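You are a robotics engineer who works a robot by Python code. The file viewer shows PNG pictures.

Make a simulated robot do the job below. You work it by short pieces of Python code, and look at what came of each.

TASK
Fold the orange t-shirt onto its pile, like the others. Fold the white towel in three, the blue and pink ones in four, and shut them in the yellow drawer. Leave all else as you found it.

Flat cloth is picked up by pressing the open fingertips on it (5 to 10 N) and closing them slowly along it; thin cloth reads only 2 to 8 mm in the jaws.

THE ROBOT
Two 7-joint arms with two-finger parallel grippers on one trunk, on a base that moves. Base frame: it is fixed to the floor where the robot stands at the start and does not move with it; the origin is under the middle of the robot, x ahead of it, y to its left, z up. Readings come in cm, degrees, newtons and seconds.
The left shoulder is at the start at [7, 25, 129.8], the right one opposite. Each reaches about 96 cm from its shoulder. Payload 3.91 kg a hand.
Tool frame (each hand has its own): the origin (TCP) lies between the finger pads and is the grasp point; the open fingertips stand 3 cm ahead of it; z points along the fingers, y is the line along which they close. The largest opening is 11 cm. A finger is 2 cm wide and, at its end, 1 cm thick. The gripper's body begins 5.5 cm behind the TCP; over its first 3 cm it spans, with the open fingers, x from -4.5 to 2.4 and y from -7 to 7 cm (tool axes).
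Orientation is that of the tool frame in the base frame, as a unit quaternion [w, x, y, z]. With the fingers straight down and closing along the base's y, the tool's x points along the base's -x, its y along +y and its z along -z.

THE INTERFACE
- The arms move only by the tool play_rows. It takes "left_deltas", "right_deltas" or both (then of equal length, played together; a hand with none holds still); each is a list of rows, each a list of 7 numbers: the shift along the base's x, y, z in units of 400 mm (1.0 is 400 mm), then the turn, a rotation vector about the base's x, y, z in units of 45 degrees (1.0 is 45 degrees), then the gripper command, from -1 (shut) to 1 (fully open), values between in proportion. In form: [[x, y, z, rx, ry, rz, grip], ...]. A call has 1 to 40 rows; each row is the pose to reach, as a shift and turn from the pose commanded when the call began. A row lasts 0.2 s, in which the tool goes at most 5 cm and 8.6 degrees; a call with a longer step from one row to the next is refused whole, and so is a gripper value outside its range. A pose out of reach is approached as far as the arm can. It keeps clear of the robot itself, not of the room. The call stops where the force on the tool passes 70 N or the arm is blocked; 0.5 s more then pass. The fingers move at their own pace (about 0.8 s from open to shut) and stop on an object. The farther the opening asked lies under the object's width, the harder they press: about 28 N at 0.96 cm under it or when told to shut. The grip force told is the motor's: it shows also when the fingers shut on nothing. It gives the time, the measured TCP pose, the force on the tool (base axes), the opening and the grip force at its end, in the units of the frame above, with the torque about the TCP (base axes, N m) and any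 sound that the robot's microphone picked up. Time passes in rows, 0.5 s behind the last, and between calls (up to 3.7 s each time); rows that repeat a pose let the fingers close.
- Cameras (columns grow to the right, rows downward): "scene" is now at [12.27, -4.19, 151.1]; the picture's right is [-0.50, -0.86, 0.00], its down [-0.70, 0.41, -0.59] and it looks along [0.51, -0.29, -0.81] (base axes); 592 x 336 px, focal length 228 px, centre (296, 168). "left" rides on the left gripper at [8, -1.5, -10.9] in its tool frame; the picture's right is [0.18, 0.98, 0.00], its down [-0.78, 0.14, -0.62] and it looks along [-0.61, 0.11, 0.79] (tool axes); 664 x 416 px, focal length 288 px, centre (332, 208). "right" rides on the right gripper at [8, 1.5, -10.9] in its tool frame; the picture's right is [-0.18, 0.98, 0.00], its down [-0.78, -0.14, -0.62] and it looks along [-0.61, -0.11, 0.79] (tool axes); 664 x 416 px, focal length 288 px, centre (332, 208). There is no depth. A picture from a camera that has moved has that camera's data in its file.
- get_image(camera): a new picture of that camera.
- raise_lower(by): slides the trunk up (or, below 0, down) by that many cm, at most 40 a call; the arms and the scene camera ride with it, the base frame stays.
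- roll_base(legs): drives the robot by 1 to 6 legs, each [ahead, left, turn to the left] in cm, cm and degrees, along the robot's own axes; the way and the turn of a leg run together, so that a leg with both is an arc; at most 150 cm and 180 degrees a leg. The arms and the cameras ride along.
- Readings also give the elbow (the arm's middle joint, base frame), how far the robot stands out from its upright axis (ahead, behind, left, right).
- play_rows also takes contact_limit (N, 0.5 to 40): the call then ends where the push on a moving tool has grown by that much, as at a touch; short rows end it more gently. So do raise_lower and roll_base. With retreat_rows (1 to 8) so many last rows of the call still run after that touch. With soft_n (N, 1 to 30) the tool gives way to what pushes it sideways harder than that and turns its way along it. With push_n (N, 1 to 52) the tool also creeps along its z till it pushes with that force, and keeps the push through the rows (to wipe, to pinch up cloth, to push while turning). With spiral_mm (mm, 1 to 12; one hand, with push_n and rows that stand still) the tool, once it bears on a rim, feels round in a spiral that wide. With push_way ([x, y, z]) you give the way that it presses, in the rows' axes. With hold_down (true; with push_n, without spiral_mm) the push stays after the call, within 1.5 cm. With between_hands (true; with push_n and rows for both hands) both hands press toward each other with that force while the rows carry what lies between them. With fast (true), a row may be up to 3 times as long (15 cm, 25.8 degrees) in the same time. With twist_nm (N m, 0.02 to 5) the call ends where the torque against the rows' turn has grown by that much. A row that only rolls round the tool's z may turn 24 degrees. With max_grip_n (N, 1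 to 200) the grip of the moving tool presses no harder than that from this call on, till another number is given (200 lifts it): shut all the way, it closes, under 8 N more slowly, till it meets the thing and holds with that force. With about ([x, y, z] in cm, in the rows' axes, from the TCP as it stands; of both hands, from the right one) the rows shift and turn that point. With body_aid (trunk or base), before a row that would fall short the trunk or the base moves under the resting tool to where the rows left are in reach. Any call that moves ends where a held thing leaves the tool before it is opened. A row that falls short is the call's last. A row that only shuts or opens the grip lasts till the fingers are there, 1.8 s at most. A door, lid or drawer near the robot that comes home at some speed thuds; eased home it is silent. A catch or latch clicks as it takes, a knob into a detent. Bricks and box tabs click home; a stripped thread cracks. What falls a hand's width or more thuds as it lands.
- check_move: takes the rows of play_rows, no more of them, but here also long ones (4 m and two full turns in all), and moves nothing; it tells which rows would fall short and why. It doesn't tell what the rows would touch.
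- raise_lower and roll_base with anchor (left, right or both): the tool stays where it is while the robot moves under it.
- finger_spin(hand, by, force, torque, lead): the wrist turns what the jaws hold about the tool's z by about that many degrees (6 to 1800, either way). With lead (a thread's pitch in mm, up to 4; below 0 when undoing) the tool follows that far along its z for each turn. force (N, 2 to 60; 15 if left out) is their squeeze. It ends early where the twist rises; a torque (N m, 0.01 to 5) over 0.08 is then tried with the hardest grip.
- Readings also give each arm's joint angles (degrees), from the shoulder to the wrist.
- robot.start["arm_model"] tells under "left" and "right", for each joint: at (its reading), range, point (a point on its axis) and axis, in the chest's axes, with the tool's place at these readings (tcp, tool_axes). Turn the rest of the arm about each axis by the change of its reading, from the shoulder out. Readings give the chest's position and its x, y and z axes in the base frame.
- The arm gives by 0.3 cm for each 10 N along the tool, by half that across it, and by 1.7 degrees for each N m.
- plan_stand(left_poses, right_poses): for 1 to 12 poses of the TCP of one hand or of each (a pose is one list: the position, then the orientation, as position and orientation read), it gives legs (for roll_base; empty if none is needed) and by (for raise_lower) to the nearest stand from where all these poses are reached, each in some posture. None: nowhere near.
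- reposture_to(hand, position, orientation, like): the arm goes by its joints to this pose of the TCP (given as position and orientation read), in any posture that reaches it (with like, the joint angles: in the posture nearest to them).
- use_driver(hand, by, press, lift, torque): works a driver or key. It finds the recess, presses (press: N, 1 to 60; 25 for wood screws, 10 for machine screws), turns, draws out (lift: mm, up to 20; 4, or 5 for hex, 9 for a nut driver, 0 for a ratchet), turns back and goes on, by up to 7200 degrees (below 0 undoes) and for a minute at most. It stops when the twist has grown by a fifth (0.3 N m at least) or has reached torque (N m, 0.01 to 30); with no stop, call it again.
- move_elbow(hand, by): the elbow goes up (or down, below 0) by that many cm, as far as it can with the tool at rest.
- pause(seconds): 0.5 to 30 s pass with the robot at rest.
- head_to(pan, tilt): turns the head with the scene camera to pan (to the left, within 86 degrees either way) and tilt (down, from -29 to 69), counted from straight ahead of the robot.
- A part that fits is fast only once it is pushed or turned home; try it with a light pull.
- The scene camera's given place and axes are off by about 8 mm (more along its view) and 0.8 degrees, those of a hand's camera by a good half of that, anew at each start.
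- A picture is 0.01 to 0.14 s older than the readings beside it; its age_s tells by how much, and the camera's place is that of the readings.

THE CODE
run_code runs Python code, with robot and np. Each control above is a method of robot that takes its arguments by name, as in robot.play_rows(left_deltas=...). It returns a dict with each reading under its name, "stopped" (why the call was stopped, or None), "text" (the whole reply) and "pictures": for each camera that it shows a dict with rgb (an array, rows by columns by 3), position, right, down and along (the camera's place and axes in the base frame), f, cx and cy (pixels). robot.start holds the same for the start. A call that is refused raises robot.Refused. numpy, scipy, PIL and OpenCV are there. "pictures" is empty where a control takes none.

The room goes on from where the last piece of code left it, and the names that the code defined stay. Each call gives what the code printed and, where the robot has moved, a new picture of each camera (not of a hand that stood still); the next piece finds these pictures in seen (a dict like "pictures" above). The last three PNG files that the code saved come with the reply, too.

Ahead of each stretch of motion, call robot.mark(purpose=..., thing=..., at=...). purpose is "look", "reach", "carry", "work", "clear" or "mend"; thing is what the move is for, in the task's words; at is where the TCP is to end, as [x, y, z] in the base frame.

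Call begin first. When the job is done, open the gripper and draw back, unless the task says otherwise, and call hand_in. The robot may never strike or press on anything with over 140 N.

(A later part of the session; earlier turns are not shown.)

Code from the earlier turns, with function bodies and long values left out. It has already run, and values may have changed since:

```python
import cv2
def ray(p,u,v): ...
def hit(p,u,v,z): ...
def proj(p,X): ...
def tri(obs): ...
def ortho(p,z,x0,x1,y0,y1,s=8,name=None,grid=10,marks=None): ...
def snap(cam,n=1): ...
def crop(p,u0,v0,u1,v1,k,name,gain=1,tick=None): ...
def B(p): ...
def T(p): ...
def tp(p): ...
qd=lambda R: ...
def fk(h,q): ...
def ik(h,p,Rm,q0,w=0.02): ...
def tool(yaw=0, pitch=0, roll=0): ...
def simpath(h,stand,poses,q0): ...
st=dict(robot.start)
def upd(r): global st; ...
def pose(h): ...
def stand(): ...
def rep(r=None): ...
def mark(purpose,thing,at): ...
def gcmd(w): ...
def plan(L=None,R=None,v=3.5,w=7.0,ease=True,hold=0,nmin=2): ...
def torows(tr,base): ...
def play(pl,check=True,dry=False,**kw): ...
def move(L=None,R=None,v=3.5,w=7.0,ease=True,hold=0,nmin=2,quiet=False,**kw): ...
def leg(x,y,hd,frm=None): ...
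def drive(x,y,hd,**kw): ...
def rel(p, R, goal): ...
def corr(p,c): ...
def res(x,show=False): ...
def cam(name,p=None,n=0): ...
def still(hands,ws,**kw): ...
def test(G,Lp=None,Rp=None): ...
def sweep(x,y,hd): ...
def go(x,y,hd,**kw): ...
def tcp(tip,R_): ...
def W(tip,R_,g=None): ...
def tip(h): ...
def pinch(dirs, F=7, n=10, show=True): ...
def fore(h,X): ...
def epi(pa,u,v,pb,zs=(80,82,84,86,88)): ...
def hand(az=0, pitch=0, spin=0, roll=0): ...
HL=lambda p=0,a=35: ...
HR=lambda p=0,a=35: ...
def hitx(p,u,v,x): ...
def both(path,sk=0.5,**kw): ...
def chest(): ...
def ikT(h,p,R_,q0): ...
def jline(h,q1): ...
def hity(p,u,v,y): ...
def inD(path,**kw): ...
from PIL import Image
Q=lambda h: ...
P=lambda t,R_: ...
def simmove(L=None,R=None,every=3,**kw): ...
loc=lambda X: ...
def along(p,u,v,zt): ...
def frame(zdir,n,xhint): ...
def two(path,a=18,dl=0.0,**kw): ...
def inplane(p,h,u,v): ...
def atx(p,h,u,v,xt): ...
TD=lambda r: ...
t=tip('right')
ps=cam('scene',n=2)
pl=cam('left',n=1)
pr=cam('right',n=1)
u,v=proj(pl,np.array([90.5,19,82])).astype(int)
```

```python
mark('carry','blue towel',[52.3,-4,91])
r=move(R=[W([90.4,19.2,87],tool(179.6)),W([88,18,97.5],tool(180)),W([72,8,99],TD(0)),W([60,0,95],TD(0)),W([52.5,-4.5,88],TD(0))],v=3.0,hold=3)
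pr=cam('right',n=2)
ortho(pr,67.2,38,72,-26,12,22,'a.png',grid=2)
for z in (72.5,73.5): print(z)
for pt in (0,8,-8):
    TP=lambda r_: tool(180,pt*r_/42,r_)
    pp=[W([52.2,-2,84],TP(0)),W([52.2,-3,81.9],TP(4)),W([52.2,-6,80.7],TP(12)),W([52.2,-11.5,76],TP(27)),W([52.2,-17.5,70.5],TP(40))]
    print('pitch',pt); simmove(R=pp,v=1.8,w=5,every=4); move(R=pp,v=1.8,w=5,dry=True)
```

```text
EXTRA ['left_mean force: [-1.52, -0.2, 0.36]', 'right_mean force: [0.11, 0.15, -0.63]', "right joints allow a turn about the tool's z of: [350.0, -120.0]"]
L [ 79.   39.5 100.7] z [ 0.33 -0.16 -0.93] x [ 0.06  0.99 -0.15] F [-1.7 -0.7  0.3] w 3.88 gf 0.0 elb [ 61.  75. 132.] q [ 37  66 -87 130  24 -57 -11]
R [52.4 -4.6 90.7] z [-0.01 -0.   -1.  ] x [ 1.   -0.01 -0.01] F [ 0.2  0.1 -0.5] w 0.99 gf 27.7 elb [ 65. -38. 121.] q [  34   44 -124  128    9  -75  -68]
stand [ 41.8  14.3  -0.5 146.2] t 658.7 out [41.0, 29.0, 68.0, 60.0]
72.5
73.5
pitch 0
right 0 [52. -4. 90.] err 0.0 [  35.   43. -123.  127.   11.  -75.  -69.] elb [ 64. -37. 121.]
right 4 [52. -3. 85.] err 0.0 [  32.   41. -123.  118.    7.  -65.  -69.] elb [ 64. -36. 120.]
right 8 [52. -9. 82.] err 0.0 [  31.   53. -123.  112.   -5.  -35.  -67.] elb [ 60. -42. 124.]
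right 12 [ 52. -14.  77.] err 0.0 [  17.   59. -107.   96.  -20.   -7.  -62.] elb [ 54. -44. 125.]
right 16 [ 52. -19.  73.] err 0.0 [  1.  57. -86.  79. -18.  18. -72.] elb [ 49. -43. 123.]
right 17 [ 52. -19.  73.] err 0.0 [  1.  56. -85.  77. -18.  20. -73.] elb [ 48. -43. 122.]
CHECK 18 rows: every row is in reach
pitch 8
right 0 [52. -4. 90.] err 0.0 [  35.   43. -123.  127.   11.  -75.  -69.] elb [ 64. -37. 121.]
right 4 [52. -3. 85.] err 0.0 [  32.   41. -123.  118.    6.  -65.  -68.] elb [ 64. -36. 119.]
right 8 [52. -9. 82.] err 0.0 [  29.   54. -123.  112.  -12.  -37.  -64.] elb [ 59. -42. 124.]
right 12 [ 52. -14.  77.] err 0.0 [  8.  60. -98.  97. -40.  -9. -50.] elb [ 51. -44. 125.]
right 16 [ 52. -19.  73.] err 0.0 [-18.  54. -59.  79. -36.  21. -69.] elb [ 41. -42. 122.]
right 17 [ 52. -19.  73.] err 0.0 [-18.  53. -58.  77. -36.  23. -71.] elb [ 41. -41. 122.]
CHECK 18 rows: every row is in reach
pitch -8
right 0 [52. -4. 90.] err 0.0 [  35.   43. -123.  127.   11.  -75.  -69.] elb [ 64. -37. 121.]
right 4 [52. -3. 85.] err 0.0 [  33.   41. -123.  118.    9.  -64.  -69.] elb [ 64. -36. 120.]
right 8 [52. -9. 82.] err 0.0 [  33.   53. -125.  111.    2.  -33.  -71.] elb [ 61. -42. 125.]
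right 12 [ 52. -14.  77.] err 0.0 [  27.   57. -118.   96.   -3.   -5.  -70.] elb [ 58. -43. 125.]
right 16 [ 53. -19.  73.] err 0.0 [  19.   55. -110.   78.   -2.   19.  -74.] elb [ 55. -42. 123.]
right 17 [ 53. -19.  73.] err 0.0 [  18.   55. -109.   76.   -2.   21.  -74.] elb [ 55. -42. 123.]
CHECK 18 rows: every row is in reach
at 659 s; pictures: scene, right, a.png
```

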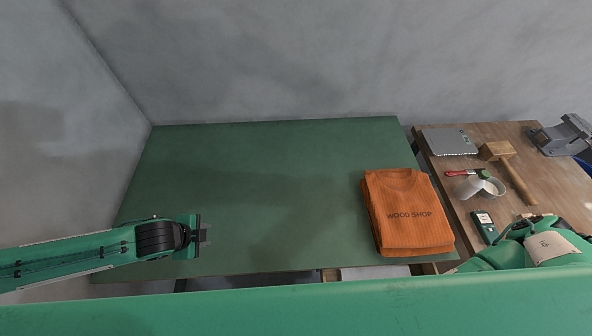

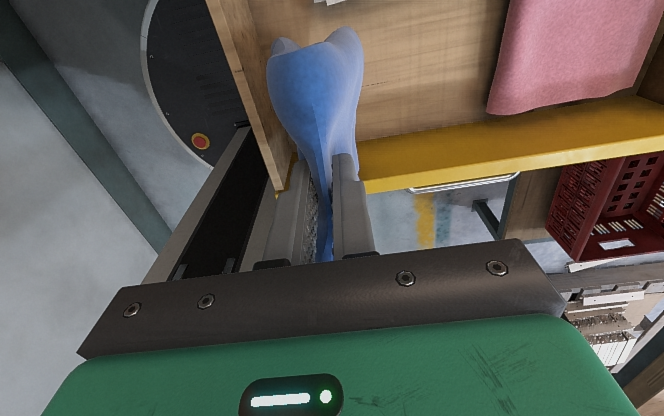

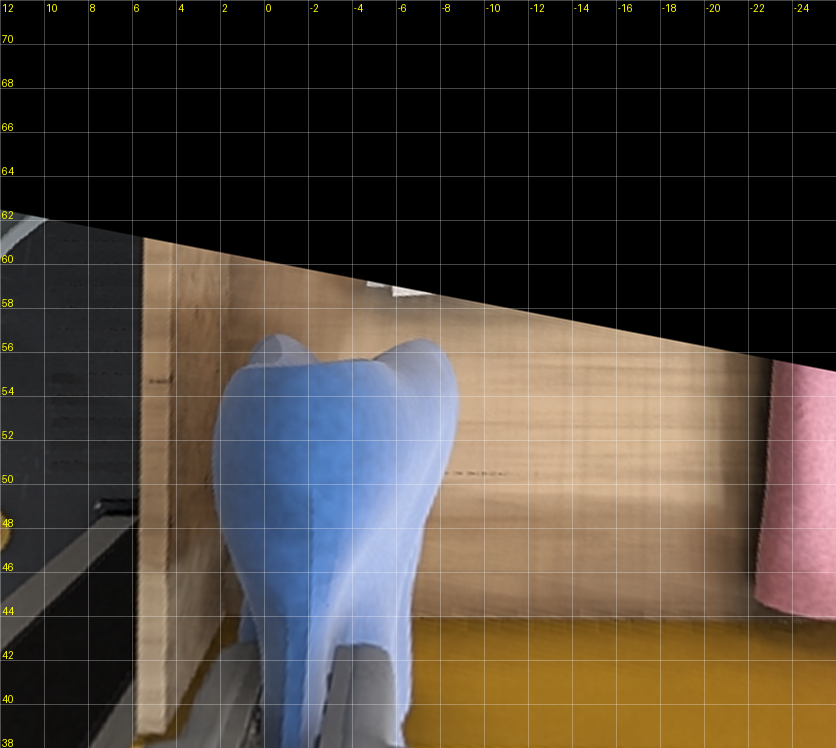

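```python
TP=lambda r_: tool(180,-4*r_/42,r_)
mark('carry','blue towel',[52,-19.3,72.7])
pp=[W([52,-2.3,84.3],TP(0)),W([52,-3,81.9],TP(4)),W([52,-6,80.7],TP(12)),W([52,-11.5,76],TP(27)),W([52,-17.3,70.5],TP(40))]
r=move(R=pp,v=1.8,w=5,hold=1)
pr=cam('right',n=2)
crop(pr,130,0,430,260,3.8,'a.png',1.4,10)
ortho(pr,68,38,72,-30,8,22,'b.png',grid=2)
```

```text
EXTRA ["right joints allow a turn about the tool's z of: [290.0, -130.0]"]
L [ 79.   39.4 100.8] z [ 0.33 -0.16 -0.93] x [ 0.06  0.99 -0.15] F [-1.4 -0.4  0.5] w 3.88 gf 0.0 elb [ 61.  75. 132.] q [ 37  66 -87 130  24 -57 -11]
R [ 52.1 -19.3  72.8] z [-0.05  0.64 -0.77] x [ 1.    0.   -0.06] F [ 0.5 -0.2  0.3] w 0.95 gf 26.7 elb [ 50. -43. 122.] q [  3  56 -88  77 -20  20 -68]
stand [ 41.8  14.3  -0.5 146.3] t 663.2 out [41.0, 29.0, 68.0, 64.0]
at 663 s; pictures: scene, right, a.png, b.png
```

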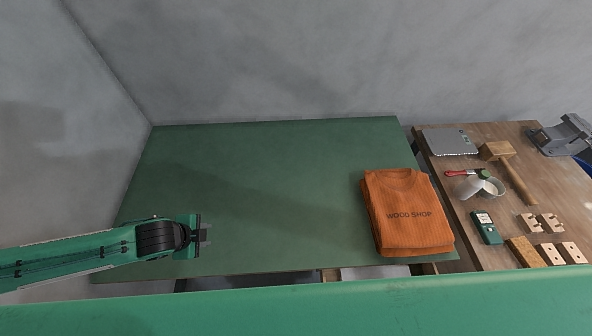

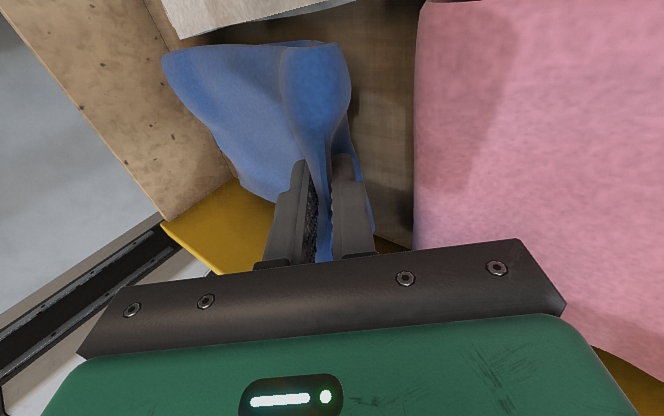

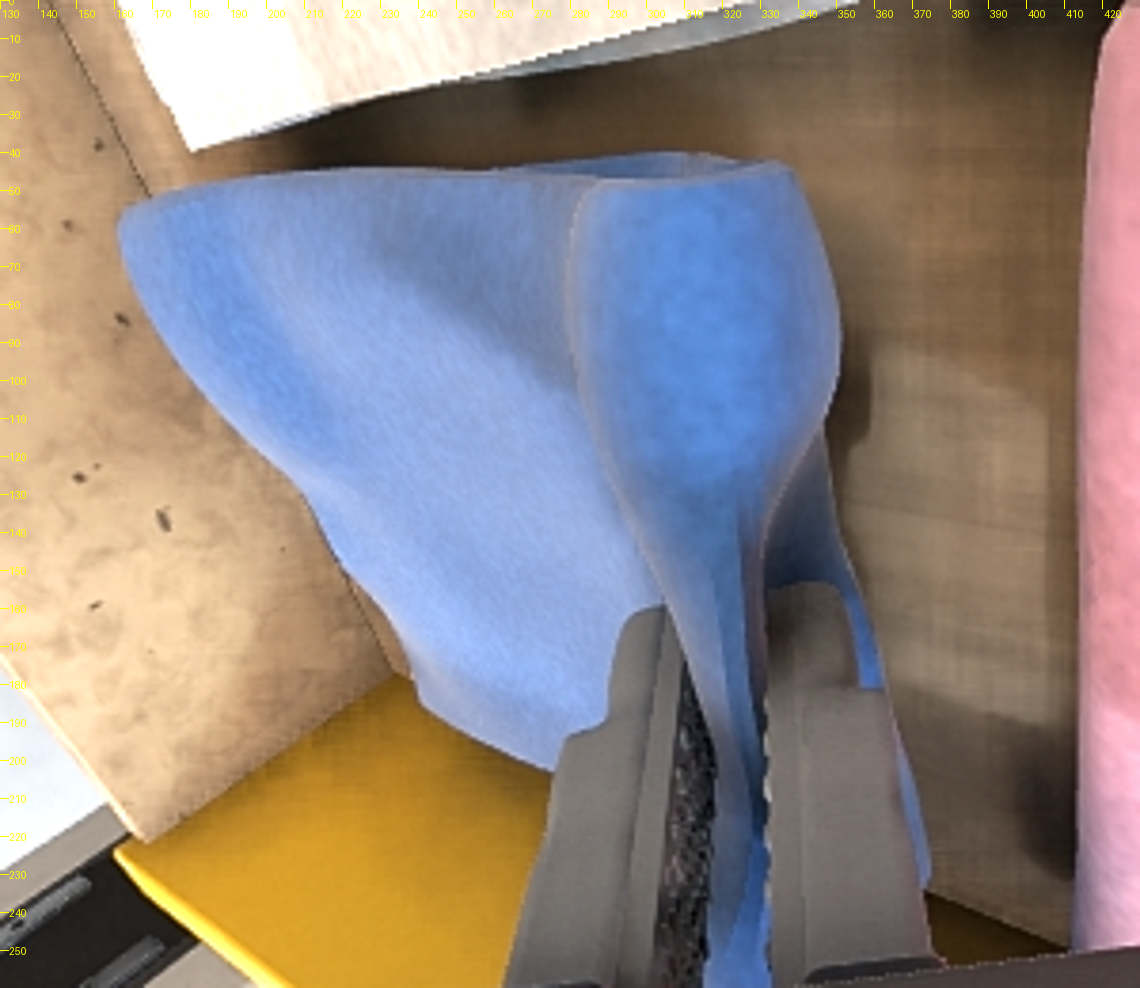

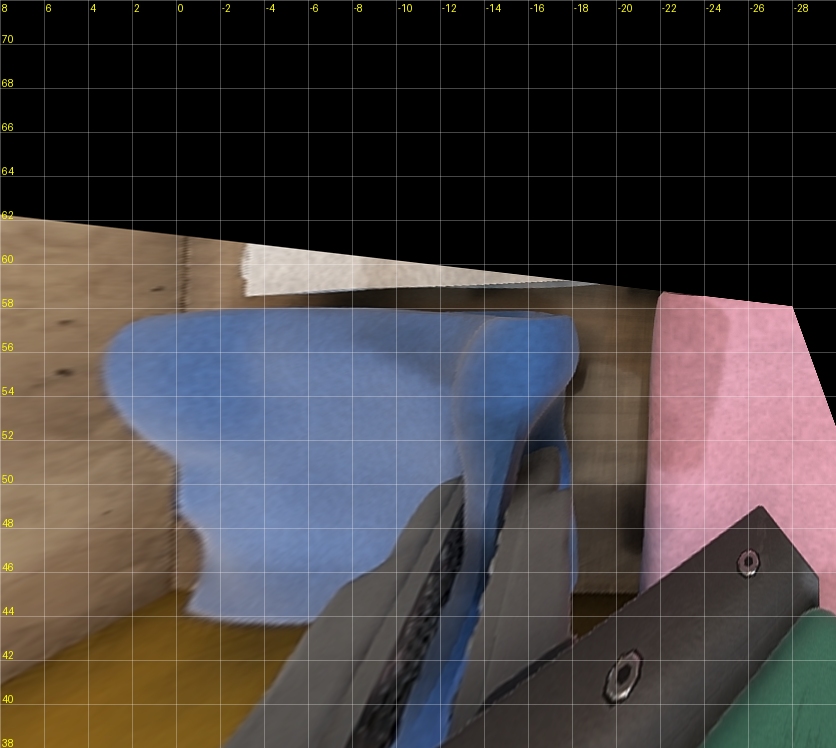

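```python
mark('clear','blue towel',[54,-14,88])
t0=np.array([52.2,-18.0,70.3])
r=move(R=[W(t0,TP(42)),W(t0+[0,-0.3,0.3],TP(42),3.2),W(t0+[0,-3.6,3.2],TP(40),3.2),W([53,-19,79],TP(22),4),W([54,-15,86],TP(5),5)],v=2.0)
pr=cam('right',n=2)
ortho(pr,68.6,38,72,-42,8,20,'a.png',grid=2)
crop(pr,130,0,430,260,3.8,'b.png',1.4,10)
```

```text
EXTRA ["right joints allow a turn about the tool's z of: [360.0, -110.0]"]
L [ 79.   39.5 100.8] z [ 0.33 -0.16 -0.93] x [ 0.06  0.99 -0.15] F [-1.5 -0.4  0.4] w 3.88 gf 0.1 elb [ 61.  75. 132.] q [ 37  66 -87 130  24 -57 -11]
R [ 54.  -15.2  89. ] z [-0.01  0.09 -1.  ] x [ 1.    0.   -0.01] F [ 0.1 -0.2 -0.2] w 4.96 gf 0.0 elb [ 59. -46. 130.] q [  38   64 -125  125    6  -51  -79]
stand [ 41.8  14.3  -0.5 146.2] t 666.4 out [41.0, 29.0, 68.0, 68.0]
at 666 s; pictures: scene, right, a.png, b.png
```

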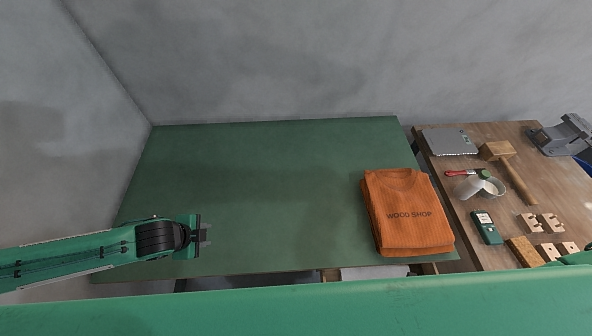

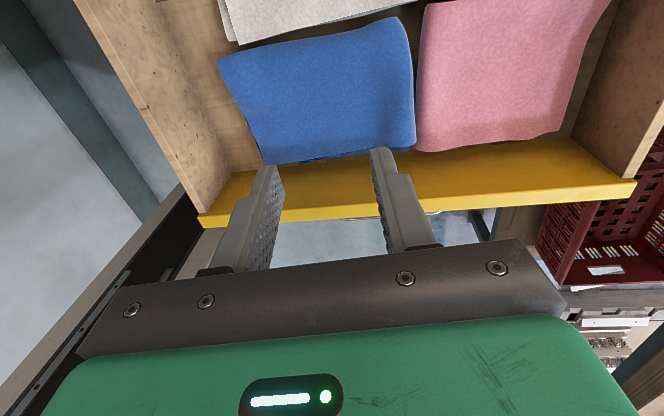

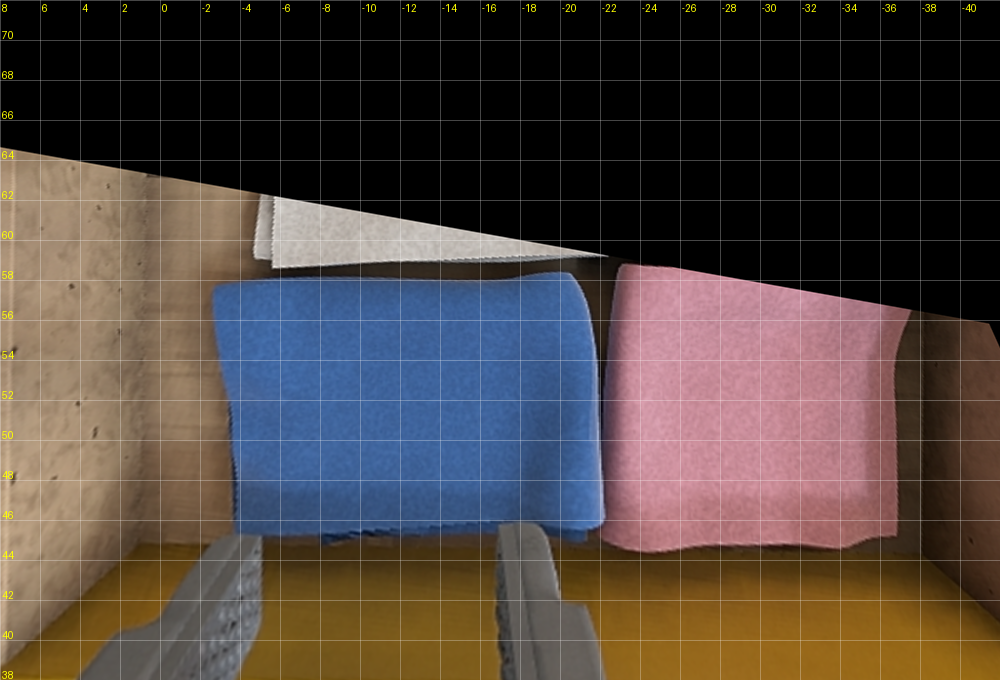

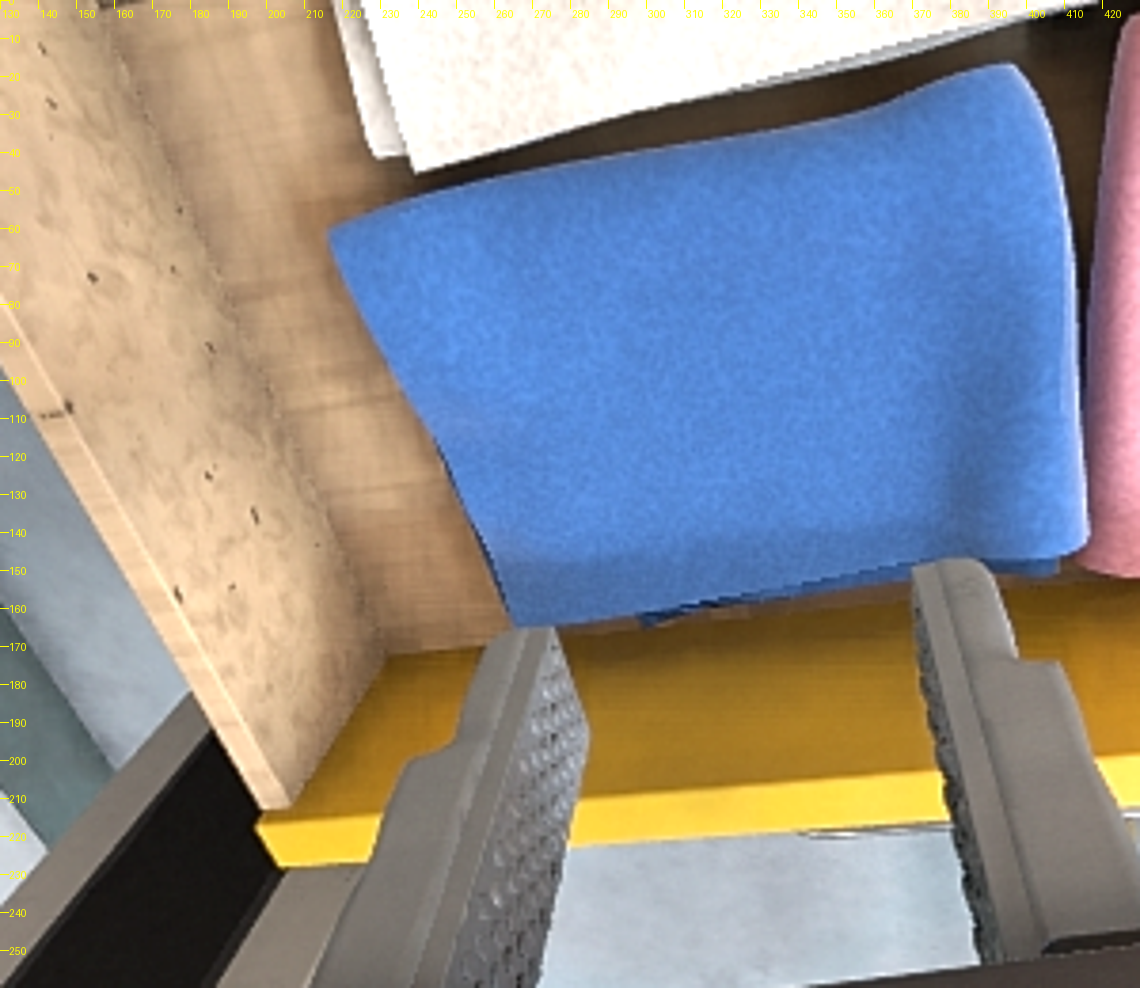

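```python
pr=cam('right',n=8)
crop(pr,235,115,345,185,10,'a.png',2.0,5)
crop(pr,330,115,440,185,10,'b.png',2.0,5)
print(hit(pr,298,163,67.5).round(1),hit(pr,318,159,67.5).round(1),pr['position'])
```

```text
[44.5 -7.6 67.5] [ 44.7 -10.3  67.5] [ 62.12715089 -18.03751964  99.17802967]
at 666 s; pictures: a.png, b.png
```

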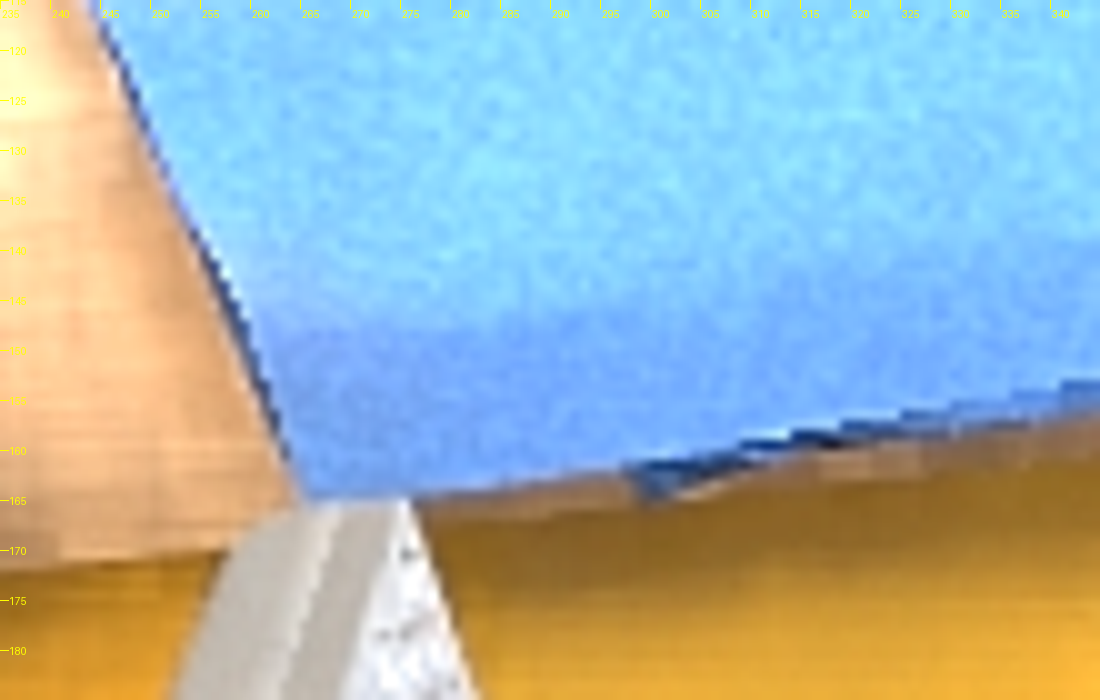

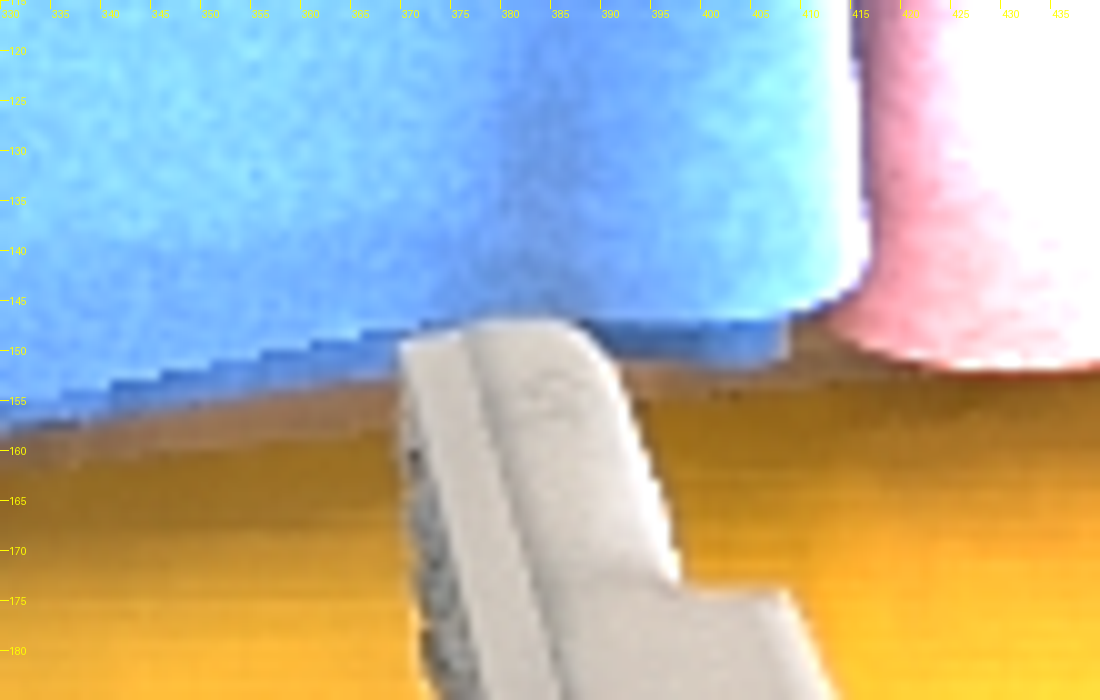

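```python
Rp=tool(180,30,0)
pp=[W([42,-17,84],tool(180,12,0),2),W([34,-17.5,77],Rp,0.5),W([34,-17.5,68.9],Rp,0.3),W([67,-17.5,68.9],Rp)]
simmove(R=pp,every=3); move(R=pp,dry=True)
```

```text
right 0 [ 53. -15.  89.] err 0.0 [  37.   64. -125.  125.    5.  -51.  -78.] elb [ 59. -46. 130.]
right 3 [ 45. -17.  88.] err 0.0 [  22.   63. -126.  123.  -20.  -60.  -64.] elb [ 54. -46. 128.]
right 6 [ 37. -17.  85.] err 0.0 [   7.   56. -127.  111.  -42.  -72.  -49.] elb [ 50. -43. 123.]
right 9 [ 32. -18.  78.] err 0.0 [  -3.   44. -126.   89.  -53.  -80.  -36.] elb [ 45. -37. 117.]
right 12 [ 33. -18.  71.] err 0.0 [  -4.   37. -124.   74.  -51.  -74.  -30.] elb [ 44. -33. 114.]
right 15 [ 36. -18.  71.] err 0.0 [  -1.   39. -123.   77.  -50.  -72.  -32.] elb [ 46. -34. 114.]
right 18 [ 44. -18.  71.] err 0.0 [   7.   42. -122.   83.  -46.  -67.  -36.] elb [ 51. -36. 116.]
right 21 [ 56. -18.  71.] err 0.0 [  18.   44. -120.   87.  -38.  -58.  -43.] elb [ 56. -37. 118.]
right 24 [ 65. -18.  71.] err 0.0 [  26.   44. -118.   86.  -31.  -51.  -48.] elb [ 60. -37. 119.]
CHECK 25 rows: every row is in reach
at 666 s; pictures: scene
```

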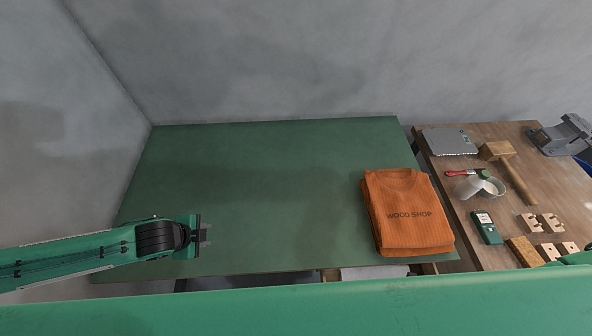

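```python
pA=pr
mark('reach','yellow drawer',[38.5,-17,86.5])
r=move(R=[W([40.5,-17,84],tool(180,38,0),3)],v=3)
pB=cam('right',n=8)
x0,x1,y0,y1,s=43,62,-40,2,16
zs=np.arange(66.5,71.6,0.1); sc=[]
def hp(a):
    g=a.astype(np.float32).mean(2); return cv2.GaussianBlur(g,(0,0),1.0)-cv2.GaussianBlur(g,(0,0),5)
for z in zs:
    a=hp(ortho(pA,z,x0,x1,y0,y1,s)); b=hp(ortho(pB,z,x0,x1,y0,y1,s)); G_=lambda m: cv2.GaussianBlur(m,(0,0),9)
    a=np.clip(a,-4,4);b=np.clip(b,-4,4)
    sc.append(G_(a*b)/np.sqrt(G_(a*a)*G_(b*b)+1e-6))
sc=np.array(sc); H=zs[sc.argmax(0)]; C_=sc.max(0); print(np.percentile(C_,[10,50,90]))
col=cv2.applyColorMap(((H-66.5)/5*255).astype(np.uint8),cv2.COLORMAP_TURBO)[...,::-1].copy(); col[C_<0.2]=0
Image.fromarray(np.vstack([ortho(pB,68.6,x0,x1,y0,y1,s),col]).astype(np.uint8)).resize((1008,912)).save('a.png')
```

```text
EXTRA ["right joints allow a turn about the tool's z of: [220.0, -130.0]"]
L [ 79.   39.5 100.8] z [ 0.33 -0.16 -0.93] x [ 0.06  0.99 -0.15] F [-1.7 -0.3  0.5] w 3.88 gf 0.0 elb [ 61.  75. 132.] q [ 37  66 -87 130  24 -57 -11]
R [ 38.6 -17.   86.4] z [ 0.62  0.   -0.79] x [ 0.79 -0.    0.62] F [ 0.3 -0.6  0.1] w 3.06 gf 0.1 elb [ 47. -41. 121.] q [   0   52 -125  104  -60  -88  -43]
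stand [ 41.8  14.3  -0.5 146.4] t 668.3 out [41.0, 29.0, 68.0, 64.0]
[0.29178665 0.59132516 0.865263  ]
at 668 s; pictures: scene, right, a.png
```

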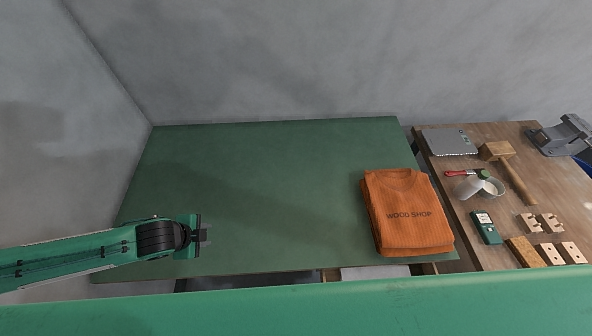

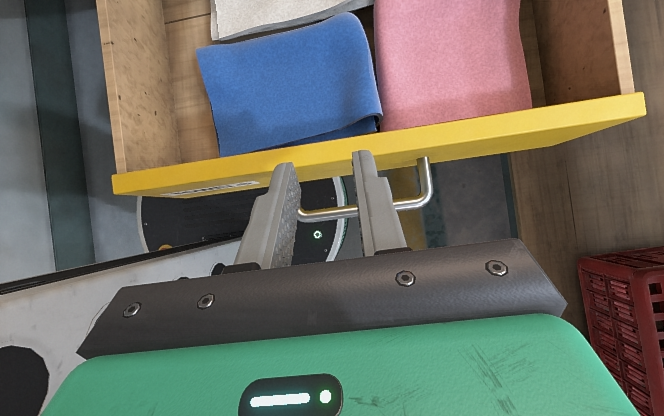

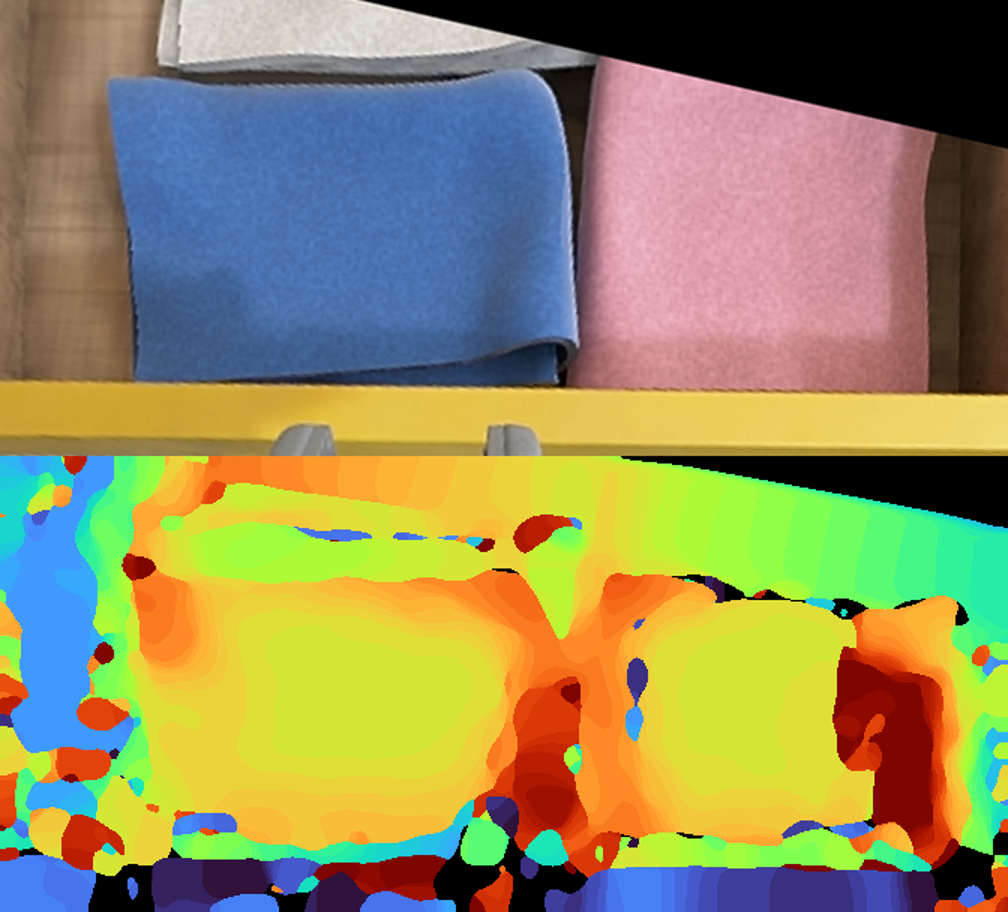

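```python
zs=np.arange(66.8,72.6,0.1); best=None
def hx(a):
    g=np.log(a.astype(np.float32).mean(2)+5); g=cv2.GaussianBlur(g,(0,0),0.9); d=g-cv2.GaussianBlur(g,(1,21),sigmaX=0.1,sigmaY=3.0); return np.clip(d,-0.025,0.025)
sc=[]
for z in zs:
    a=hx(ortho(pA,z,x0,x1,y0,y1,s)); b0=hx(ortho(pB,z,x0,x1,y0,y1,s)); G_=lambda m: cv2.GaussianBlur(m,(0,0),9)
    sc.append(np.max([G_(a*np.roll(b0,k,1))/np.sqrt(G_(a*a)*G_(np.roll(b0,k,1)**2)+1e-14) for k in (-2,-1,0,1,2)],0))
sc=np.array(sc); H=zs[sc.argmax(0)]; C_=sc.max(0)
col=cv2.applyColorMap((np.clip((H-67)/5,0,1)*255).astype(np.uint8),cv2.COLORMAP_TURBO)[...,::-1].copy(); col[C_<0.33]=0
Image.fromarray(np.vstack([ortho(pA,69.4,x0,x1,y0,y1,s),col]).astype(np.uint8)).resize((1008,912)).save('a.png')
for x in (56,53,50,48):
    i=int((x1-x)*s); print(x,[(y,round(float(H[i,int((y1-y)*s)]),1)) for y in (-4.5,-6,-8,-12,-18,-20.5,-24,-28,-32,-34,-35.5)])
```

```text
56 [(-4.5, 70.4), (-6, 70.0), (-8, 69.6), (-12, 69.7), (-18, 70.2), (-20.5, 70.4), (-24, 70.4), (-28, 69.5), (-32, 68.9), (-34, 68.6), (-35.5, 68.5)]
53 [(-4.5, 68.4), (-6, 69.8), (-8, 69.6), (-12, 69.4), (-18, 69.5), (-20.5, 67.0), (-24, 70.2), (-28, 69.4), (-32, 69.4), (-34, 69.4), (-35.5, 69.2)]
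50 [(-4.5, 69.6), (-6, 69.6), (-8, 69.5), (-12, 69.4), (-18, 69.6), (-20.5, 66.8), (-24, 70.2), (-28, 69.4), (-32, 69.5), (-34, 69.4), (-35.5, 69.1)]
48 [(-4.5, 70.6), (-6, 69.5), (-8, 69.7), (-12, 69.6), (-18, 69.8), (-20.5, 71.3), (-24, 70.2), (-28, 69.6), (-32, 69.6), (-34, 69.6), (-35.5, 69.2)]
at 668 s; pictures: a.png
```

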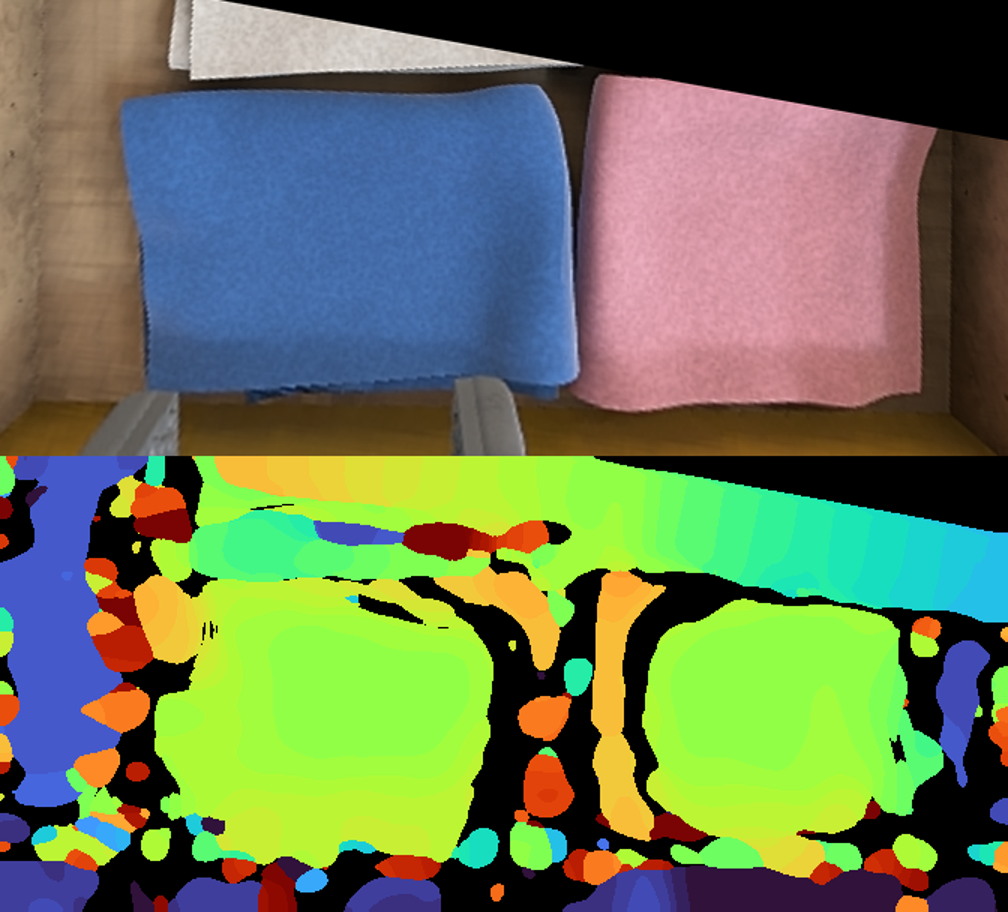

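```python
print('bar',hit(pB,330,213,70.8).round(1),hit(pB,410,204,70.8).round(1),'panel top',hit(pB,330,143,75.5).round(1))
Rp=tool(180,32,0)
mark('reach','yellow drawer',[35.5,-18,71.5])
r=move(R=[W([35.2,-17.6,77],tool(180,34,0),1),W([34.8,-18,70.5],Rp,0.5),W([36.6,-18,68.8],Rp,0.5)],v=2.5,quiet=True)
print(tip('right').round(1),st['right_contact_force'])
mark('work','yellow drawer',[61,-18,71.4])
r=move(R=[W([62.5,-18,68.8],Rp,0.5)],v=1.6)
```

```text
bar [ 38.2 -15.4  70.8] [ 37.9 -23.2  70.8] panel top [ 44.  -16.8  75.5]
[ 36.6 -18.   68.7] [-0.1, -0.8, -0.1]
EXTRA ["right joints allow a turn about the tool's z of: [360.0, -140.0]"]
L [ 79.   39.5 100.8] z [ 0.34 -0.16 -0.93] x [ 0.06  0.99 -0.15] F [-1.2 -0.5  0.3] w 3.88 gf 0.0 elb [ 61.  75. 132.] q [ 37  66 -87 130  24 -57 -11]
R [ 60.7 -18.1  71.2] z [ 0.53  0.   -0.85] x [0.85 0.   0.53] F [-3.9 -2.  -4.9] w 0.44 gf 0.2 elb [ 58. -38. 118.] q [  19   45 -118   85  -39  -55  -44]
stand [ 41.8  14.3  -0.5 146.3] t 674.9 out [41.0, 29.0, 68.0, 60.0]
at 675 s; pictures: scene, right
```

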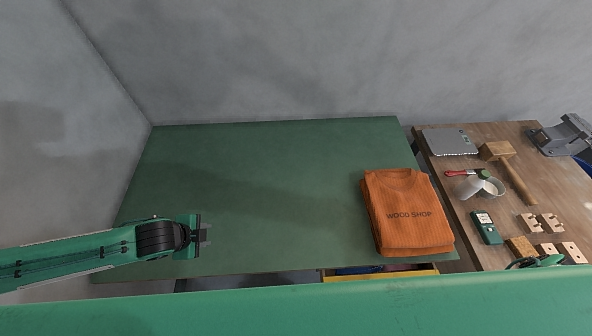

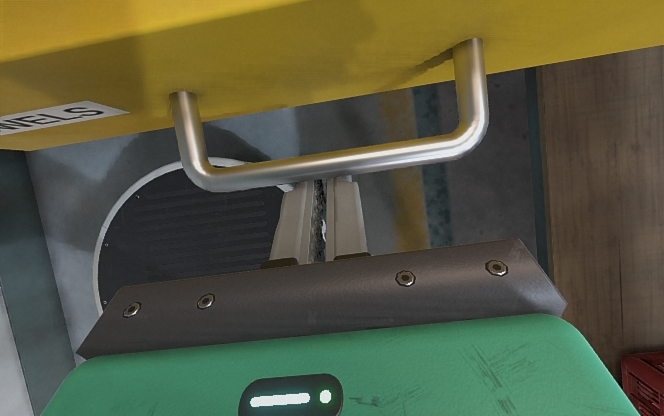

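```python
mark('work','yellow drawer',[65.3,-18,71.4])
r=move(R=[W([68.2,-18,68.8],Rp,0.5)],v=0.45,ease=False,contact_limit=7)
print(r['text'][:700]); print(tip('right').round(2))
pr=cam('right',n=2); print('bar',hit(pr,330,166,70.8).round(1))
```

```text
STOPPED: stopped in row 8 (right hand): the force on the tool changed by as much as was asked; the commanded pose now lies on the row's line, as far along as the tool got
EXTRA ["right joints allow a turn about the tool's z of: [360.0, -140.0]", "stopped in row 8 (right hand): the force on the tool changed by as much as was asked; the commanded pose now lies on the row's line, as far along as the tool got"]
L [ 79.   39.5 100.8] z [ 0.33 -0.16 -0.93] x [ 0.06  0.99 -0.15] F [-1.5 -0.8  0.4] w 3.88 gf 0.1 elb [ 61.  75. 132.] q [ 37  66 -87 130  24 -57 -11]
R [ 63.3 -18.1  71.4] z [ 0.53  0.   -0.85] x [0.85 0.   0.53] F [ 0.1 -0.5  0. ] w 0.41 gf 0.1 elb [ 59. -38. 119.] q [  21   45 -117   85  -37  -53  -45]
stand [ 41.8  14.3  -0.5 146.3] t 677.0 out [41.0, 29.0, 68.0, 60.0]
time_s: 677.0
left_position: [84.96, 24.14, 100.76]
left_orientation: [0.184, 0.765, 0.615, 0.047]
left_contact_force: [-1.6, -0.5, 0.4]
left_wrist_torque: [0.09, -0.16, 0.05]
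left_grip_width: 3.88
left_grip_force: 0.1
left_joint angles: [37.3, 65.8, -87.2, 129.7, 23.8, -56.7, -11.2]
left_elbow: [73.4, 62.51, 131.91]
right_position: [58.84, -29.51, 71.35]
right_orientation: [0.024, 0.958, -0.087, 0.273]
right_contact_force: [0.0, -0.5, 0.0]
right_wrist_torque: [0.05, 0.01, 0.01]
right_grip_width: 0.41
right_grip_force: 0.1
right_joint angles: [21.3, 45.1, -116.8, 85.2, -36.8, -53.2, -45.3]
right_elbow: [50.7, -48.0, 118.51]
right joints allow a turn about the tool's z of: [360.0, -140.0]
tru
[ 64.88 -18.06  68.8 ]
bar [ 65.1 -18.7  70.8]
at 677 s; pictures: scene, right
```

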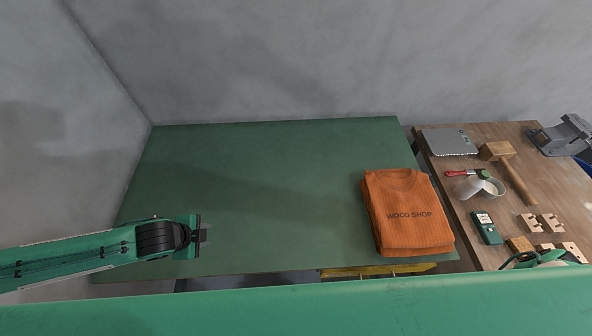

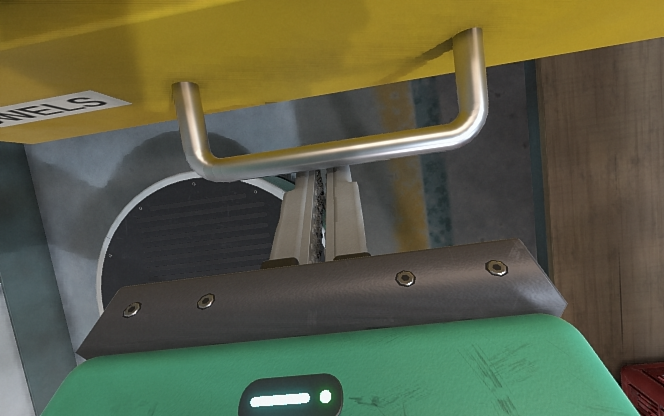

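```python
print('bar',hit(pr,330,155,70.8).round(1))
r=move(R=[W([68.0,-18,68.8],Rp,0.5)],v=0.4,ease=False,contact_limit=18)
print([l for l in r['text'].split('\n') if 'sound' in l.lower() or 'click' in l.lower() or 'thud' in l.lower()]); print(tip('right').round(2))
pr=cam('right',n=2); crop(pr,140,0,520,260,3,'a.png',1.2,10)
```

```text
bar [ 65.6 -18.8  70.8]
STOPPED: stopped in row 8 (right hand): the force on the tool changed by as much as was asked; the commanded pose now lies on the row's line, as far along as the tool got
EXTRA ["right joints allow a turn about the tool's z of: [360.0, -140.0]", 'heard: thud', "stopped in row 8 (right hand): the force on the tool changed by as much as was asked; the commanded pose now lies on the row's line, as far along as the tool got"]
L [ 79.1  39.5 100.8] z [ 0.33 -0.16 -0.93] x [ 0.06  0.99 -0.15] F [-1.5 -0.3  0.4] w 3.88 gf 0.1 elb [ 61.  75. 132.] q [ 37  66 -87 130  24 -57 -11]
R [ 64.9 -18.   71.3] z [ 0.52  0.   -0.85] x [ 0.85 -0.    0.52] F [-3.  -0.3 -2.7] w 0.41 gf 0.0 elb [ 59. -38. 119.] q [  22   45 -116   85  -35  -52  -47]
stand [ 41.8  14.3  -0.5 146.3] t 679.2 out [41.0, 29.0, 68.0, 60.0]
['heard: thud']
[ 66.51 -17.95  68.76]
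at 679 s; pictures: scene, right, a.png
```

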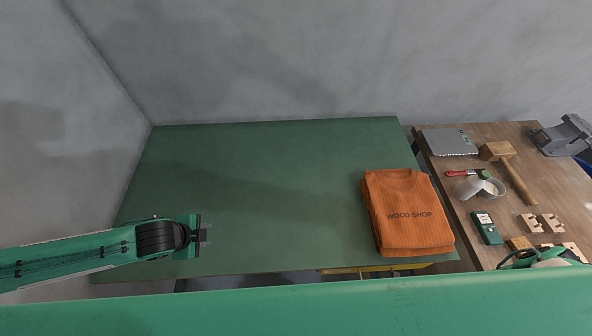

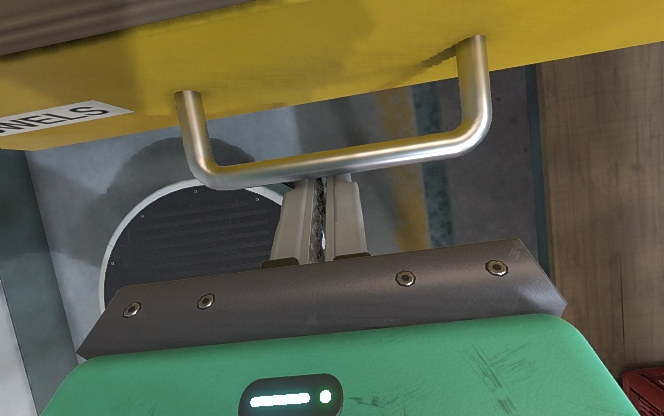

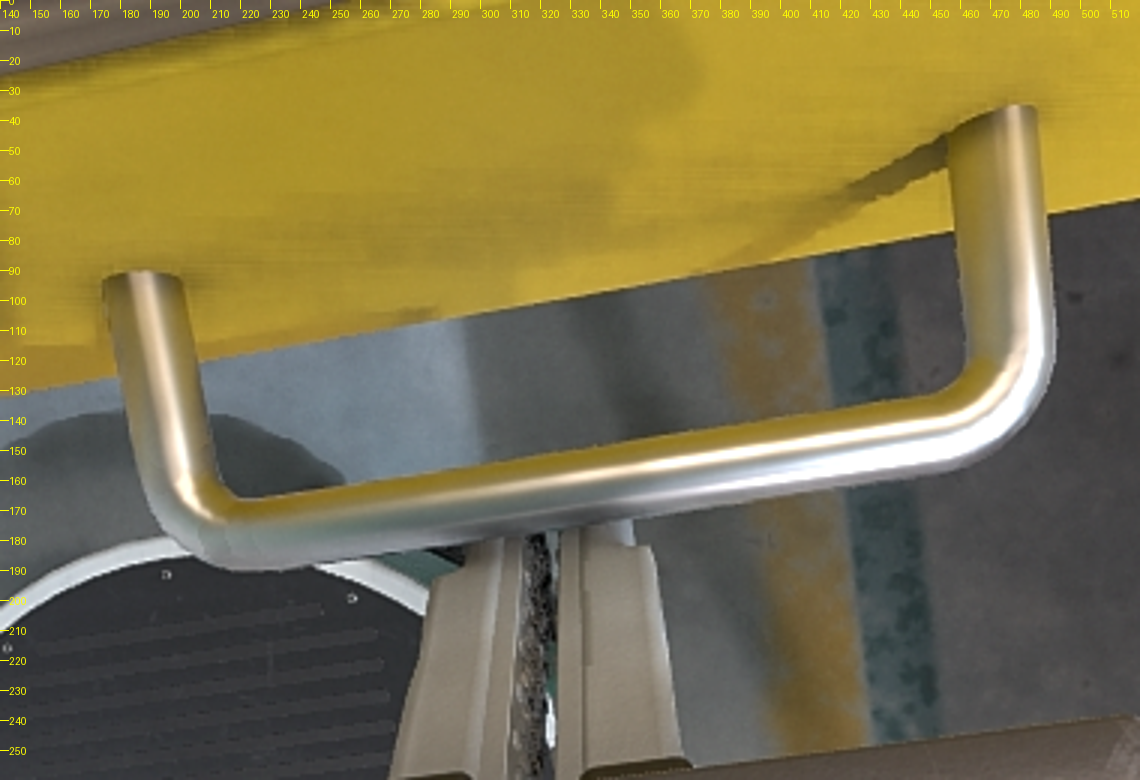

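```python
print('bar',hit(pr,330,163,70.8).round(2))
mark('clear','yellow drawer',[55,-22,92])
r=move(R=[W([61,-18.5,70.5],Rp,2),W([57,-24,89],tool(180,25,0),9)],L=[None,W([77,39,99],tool(-90,20,-10),9)],v=3.5,quiet=True)
mark('clear','yellow drawer',[33,-26,92])
go(20,11,-0.5)
ps=cam('scene',n=4)
crop(ps,250,90,500,280,4.5,'a.png',1.15,20)
pr=cam('right',n=2);pl=cam('left',n=2)
```

```text
bar [ 66.86 -18.6   70.8 ]
sweep [base,Lelb,Lhand,Relb,Rhand] ymax [ 14.  76.  40. -49. -24.] ymin [ 11.  72.  36. -52. -27.] xmax [42. 59. 76. 53. 56.]
L [ 53.8  36.2 101.7] z [ 0.34 -0.17 -0.93] x [ 0.05  0.99 -0.16] F [-1.3 -0.7  0.8] w 9.08 gf 0.1 elb [ 37.  72. 133.] q [ 35  68 -88 134  20 -58  -8]
R [ 33.9 -27.4  91.8] z [ 0.44 -0.   -0.9 ] x [ 0.9  -0.    0.44] F [ 0.4 -0.3 -0.3] w 8.98 gf 0.0 elb [ 31. -52. 136.] q [  26   76 -122  124  -37  -57  -59]
stand [ 20.1  11.    0.  146.3] t 684.9 out [40.0, 29.0, 68.0, 71.0]
at 685 s; pictures: scene, right, left, a.png
```

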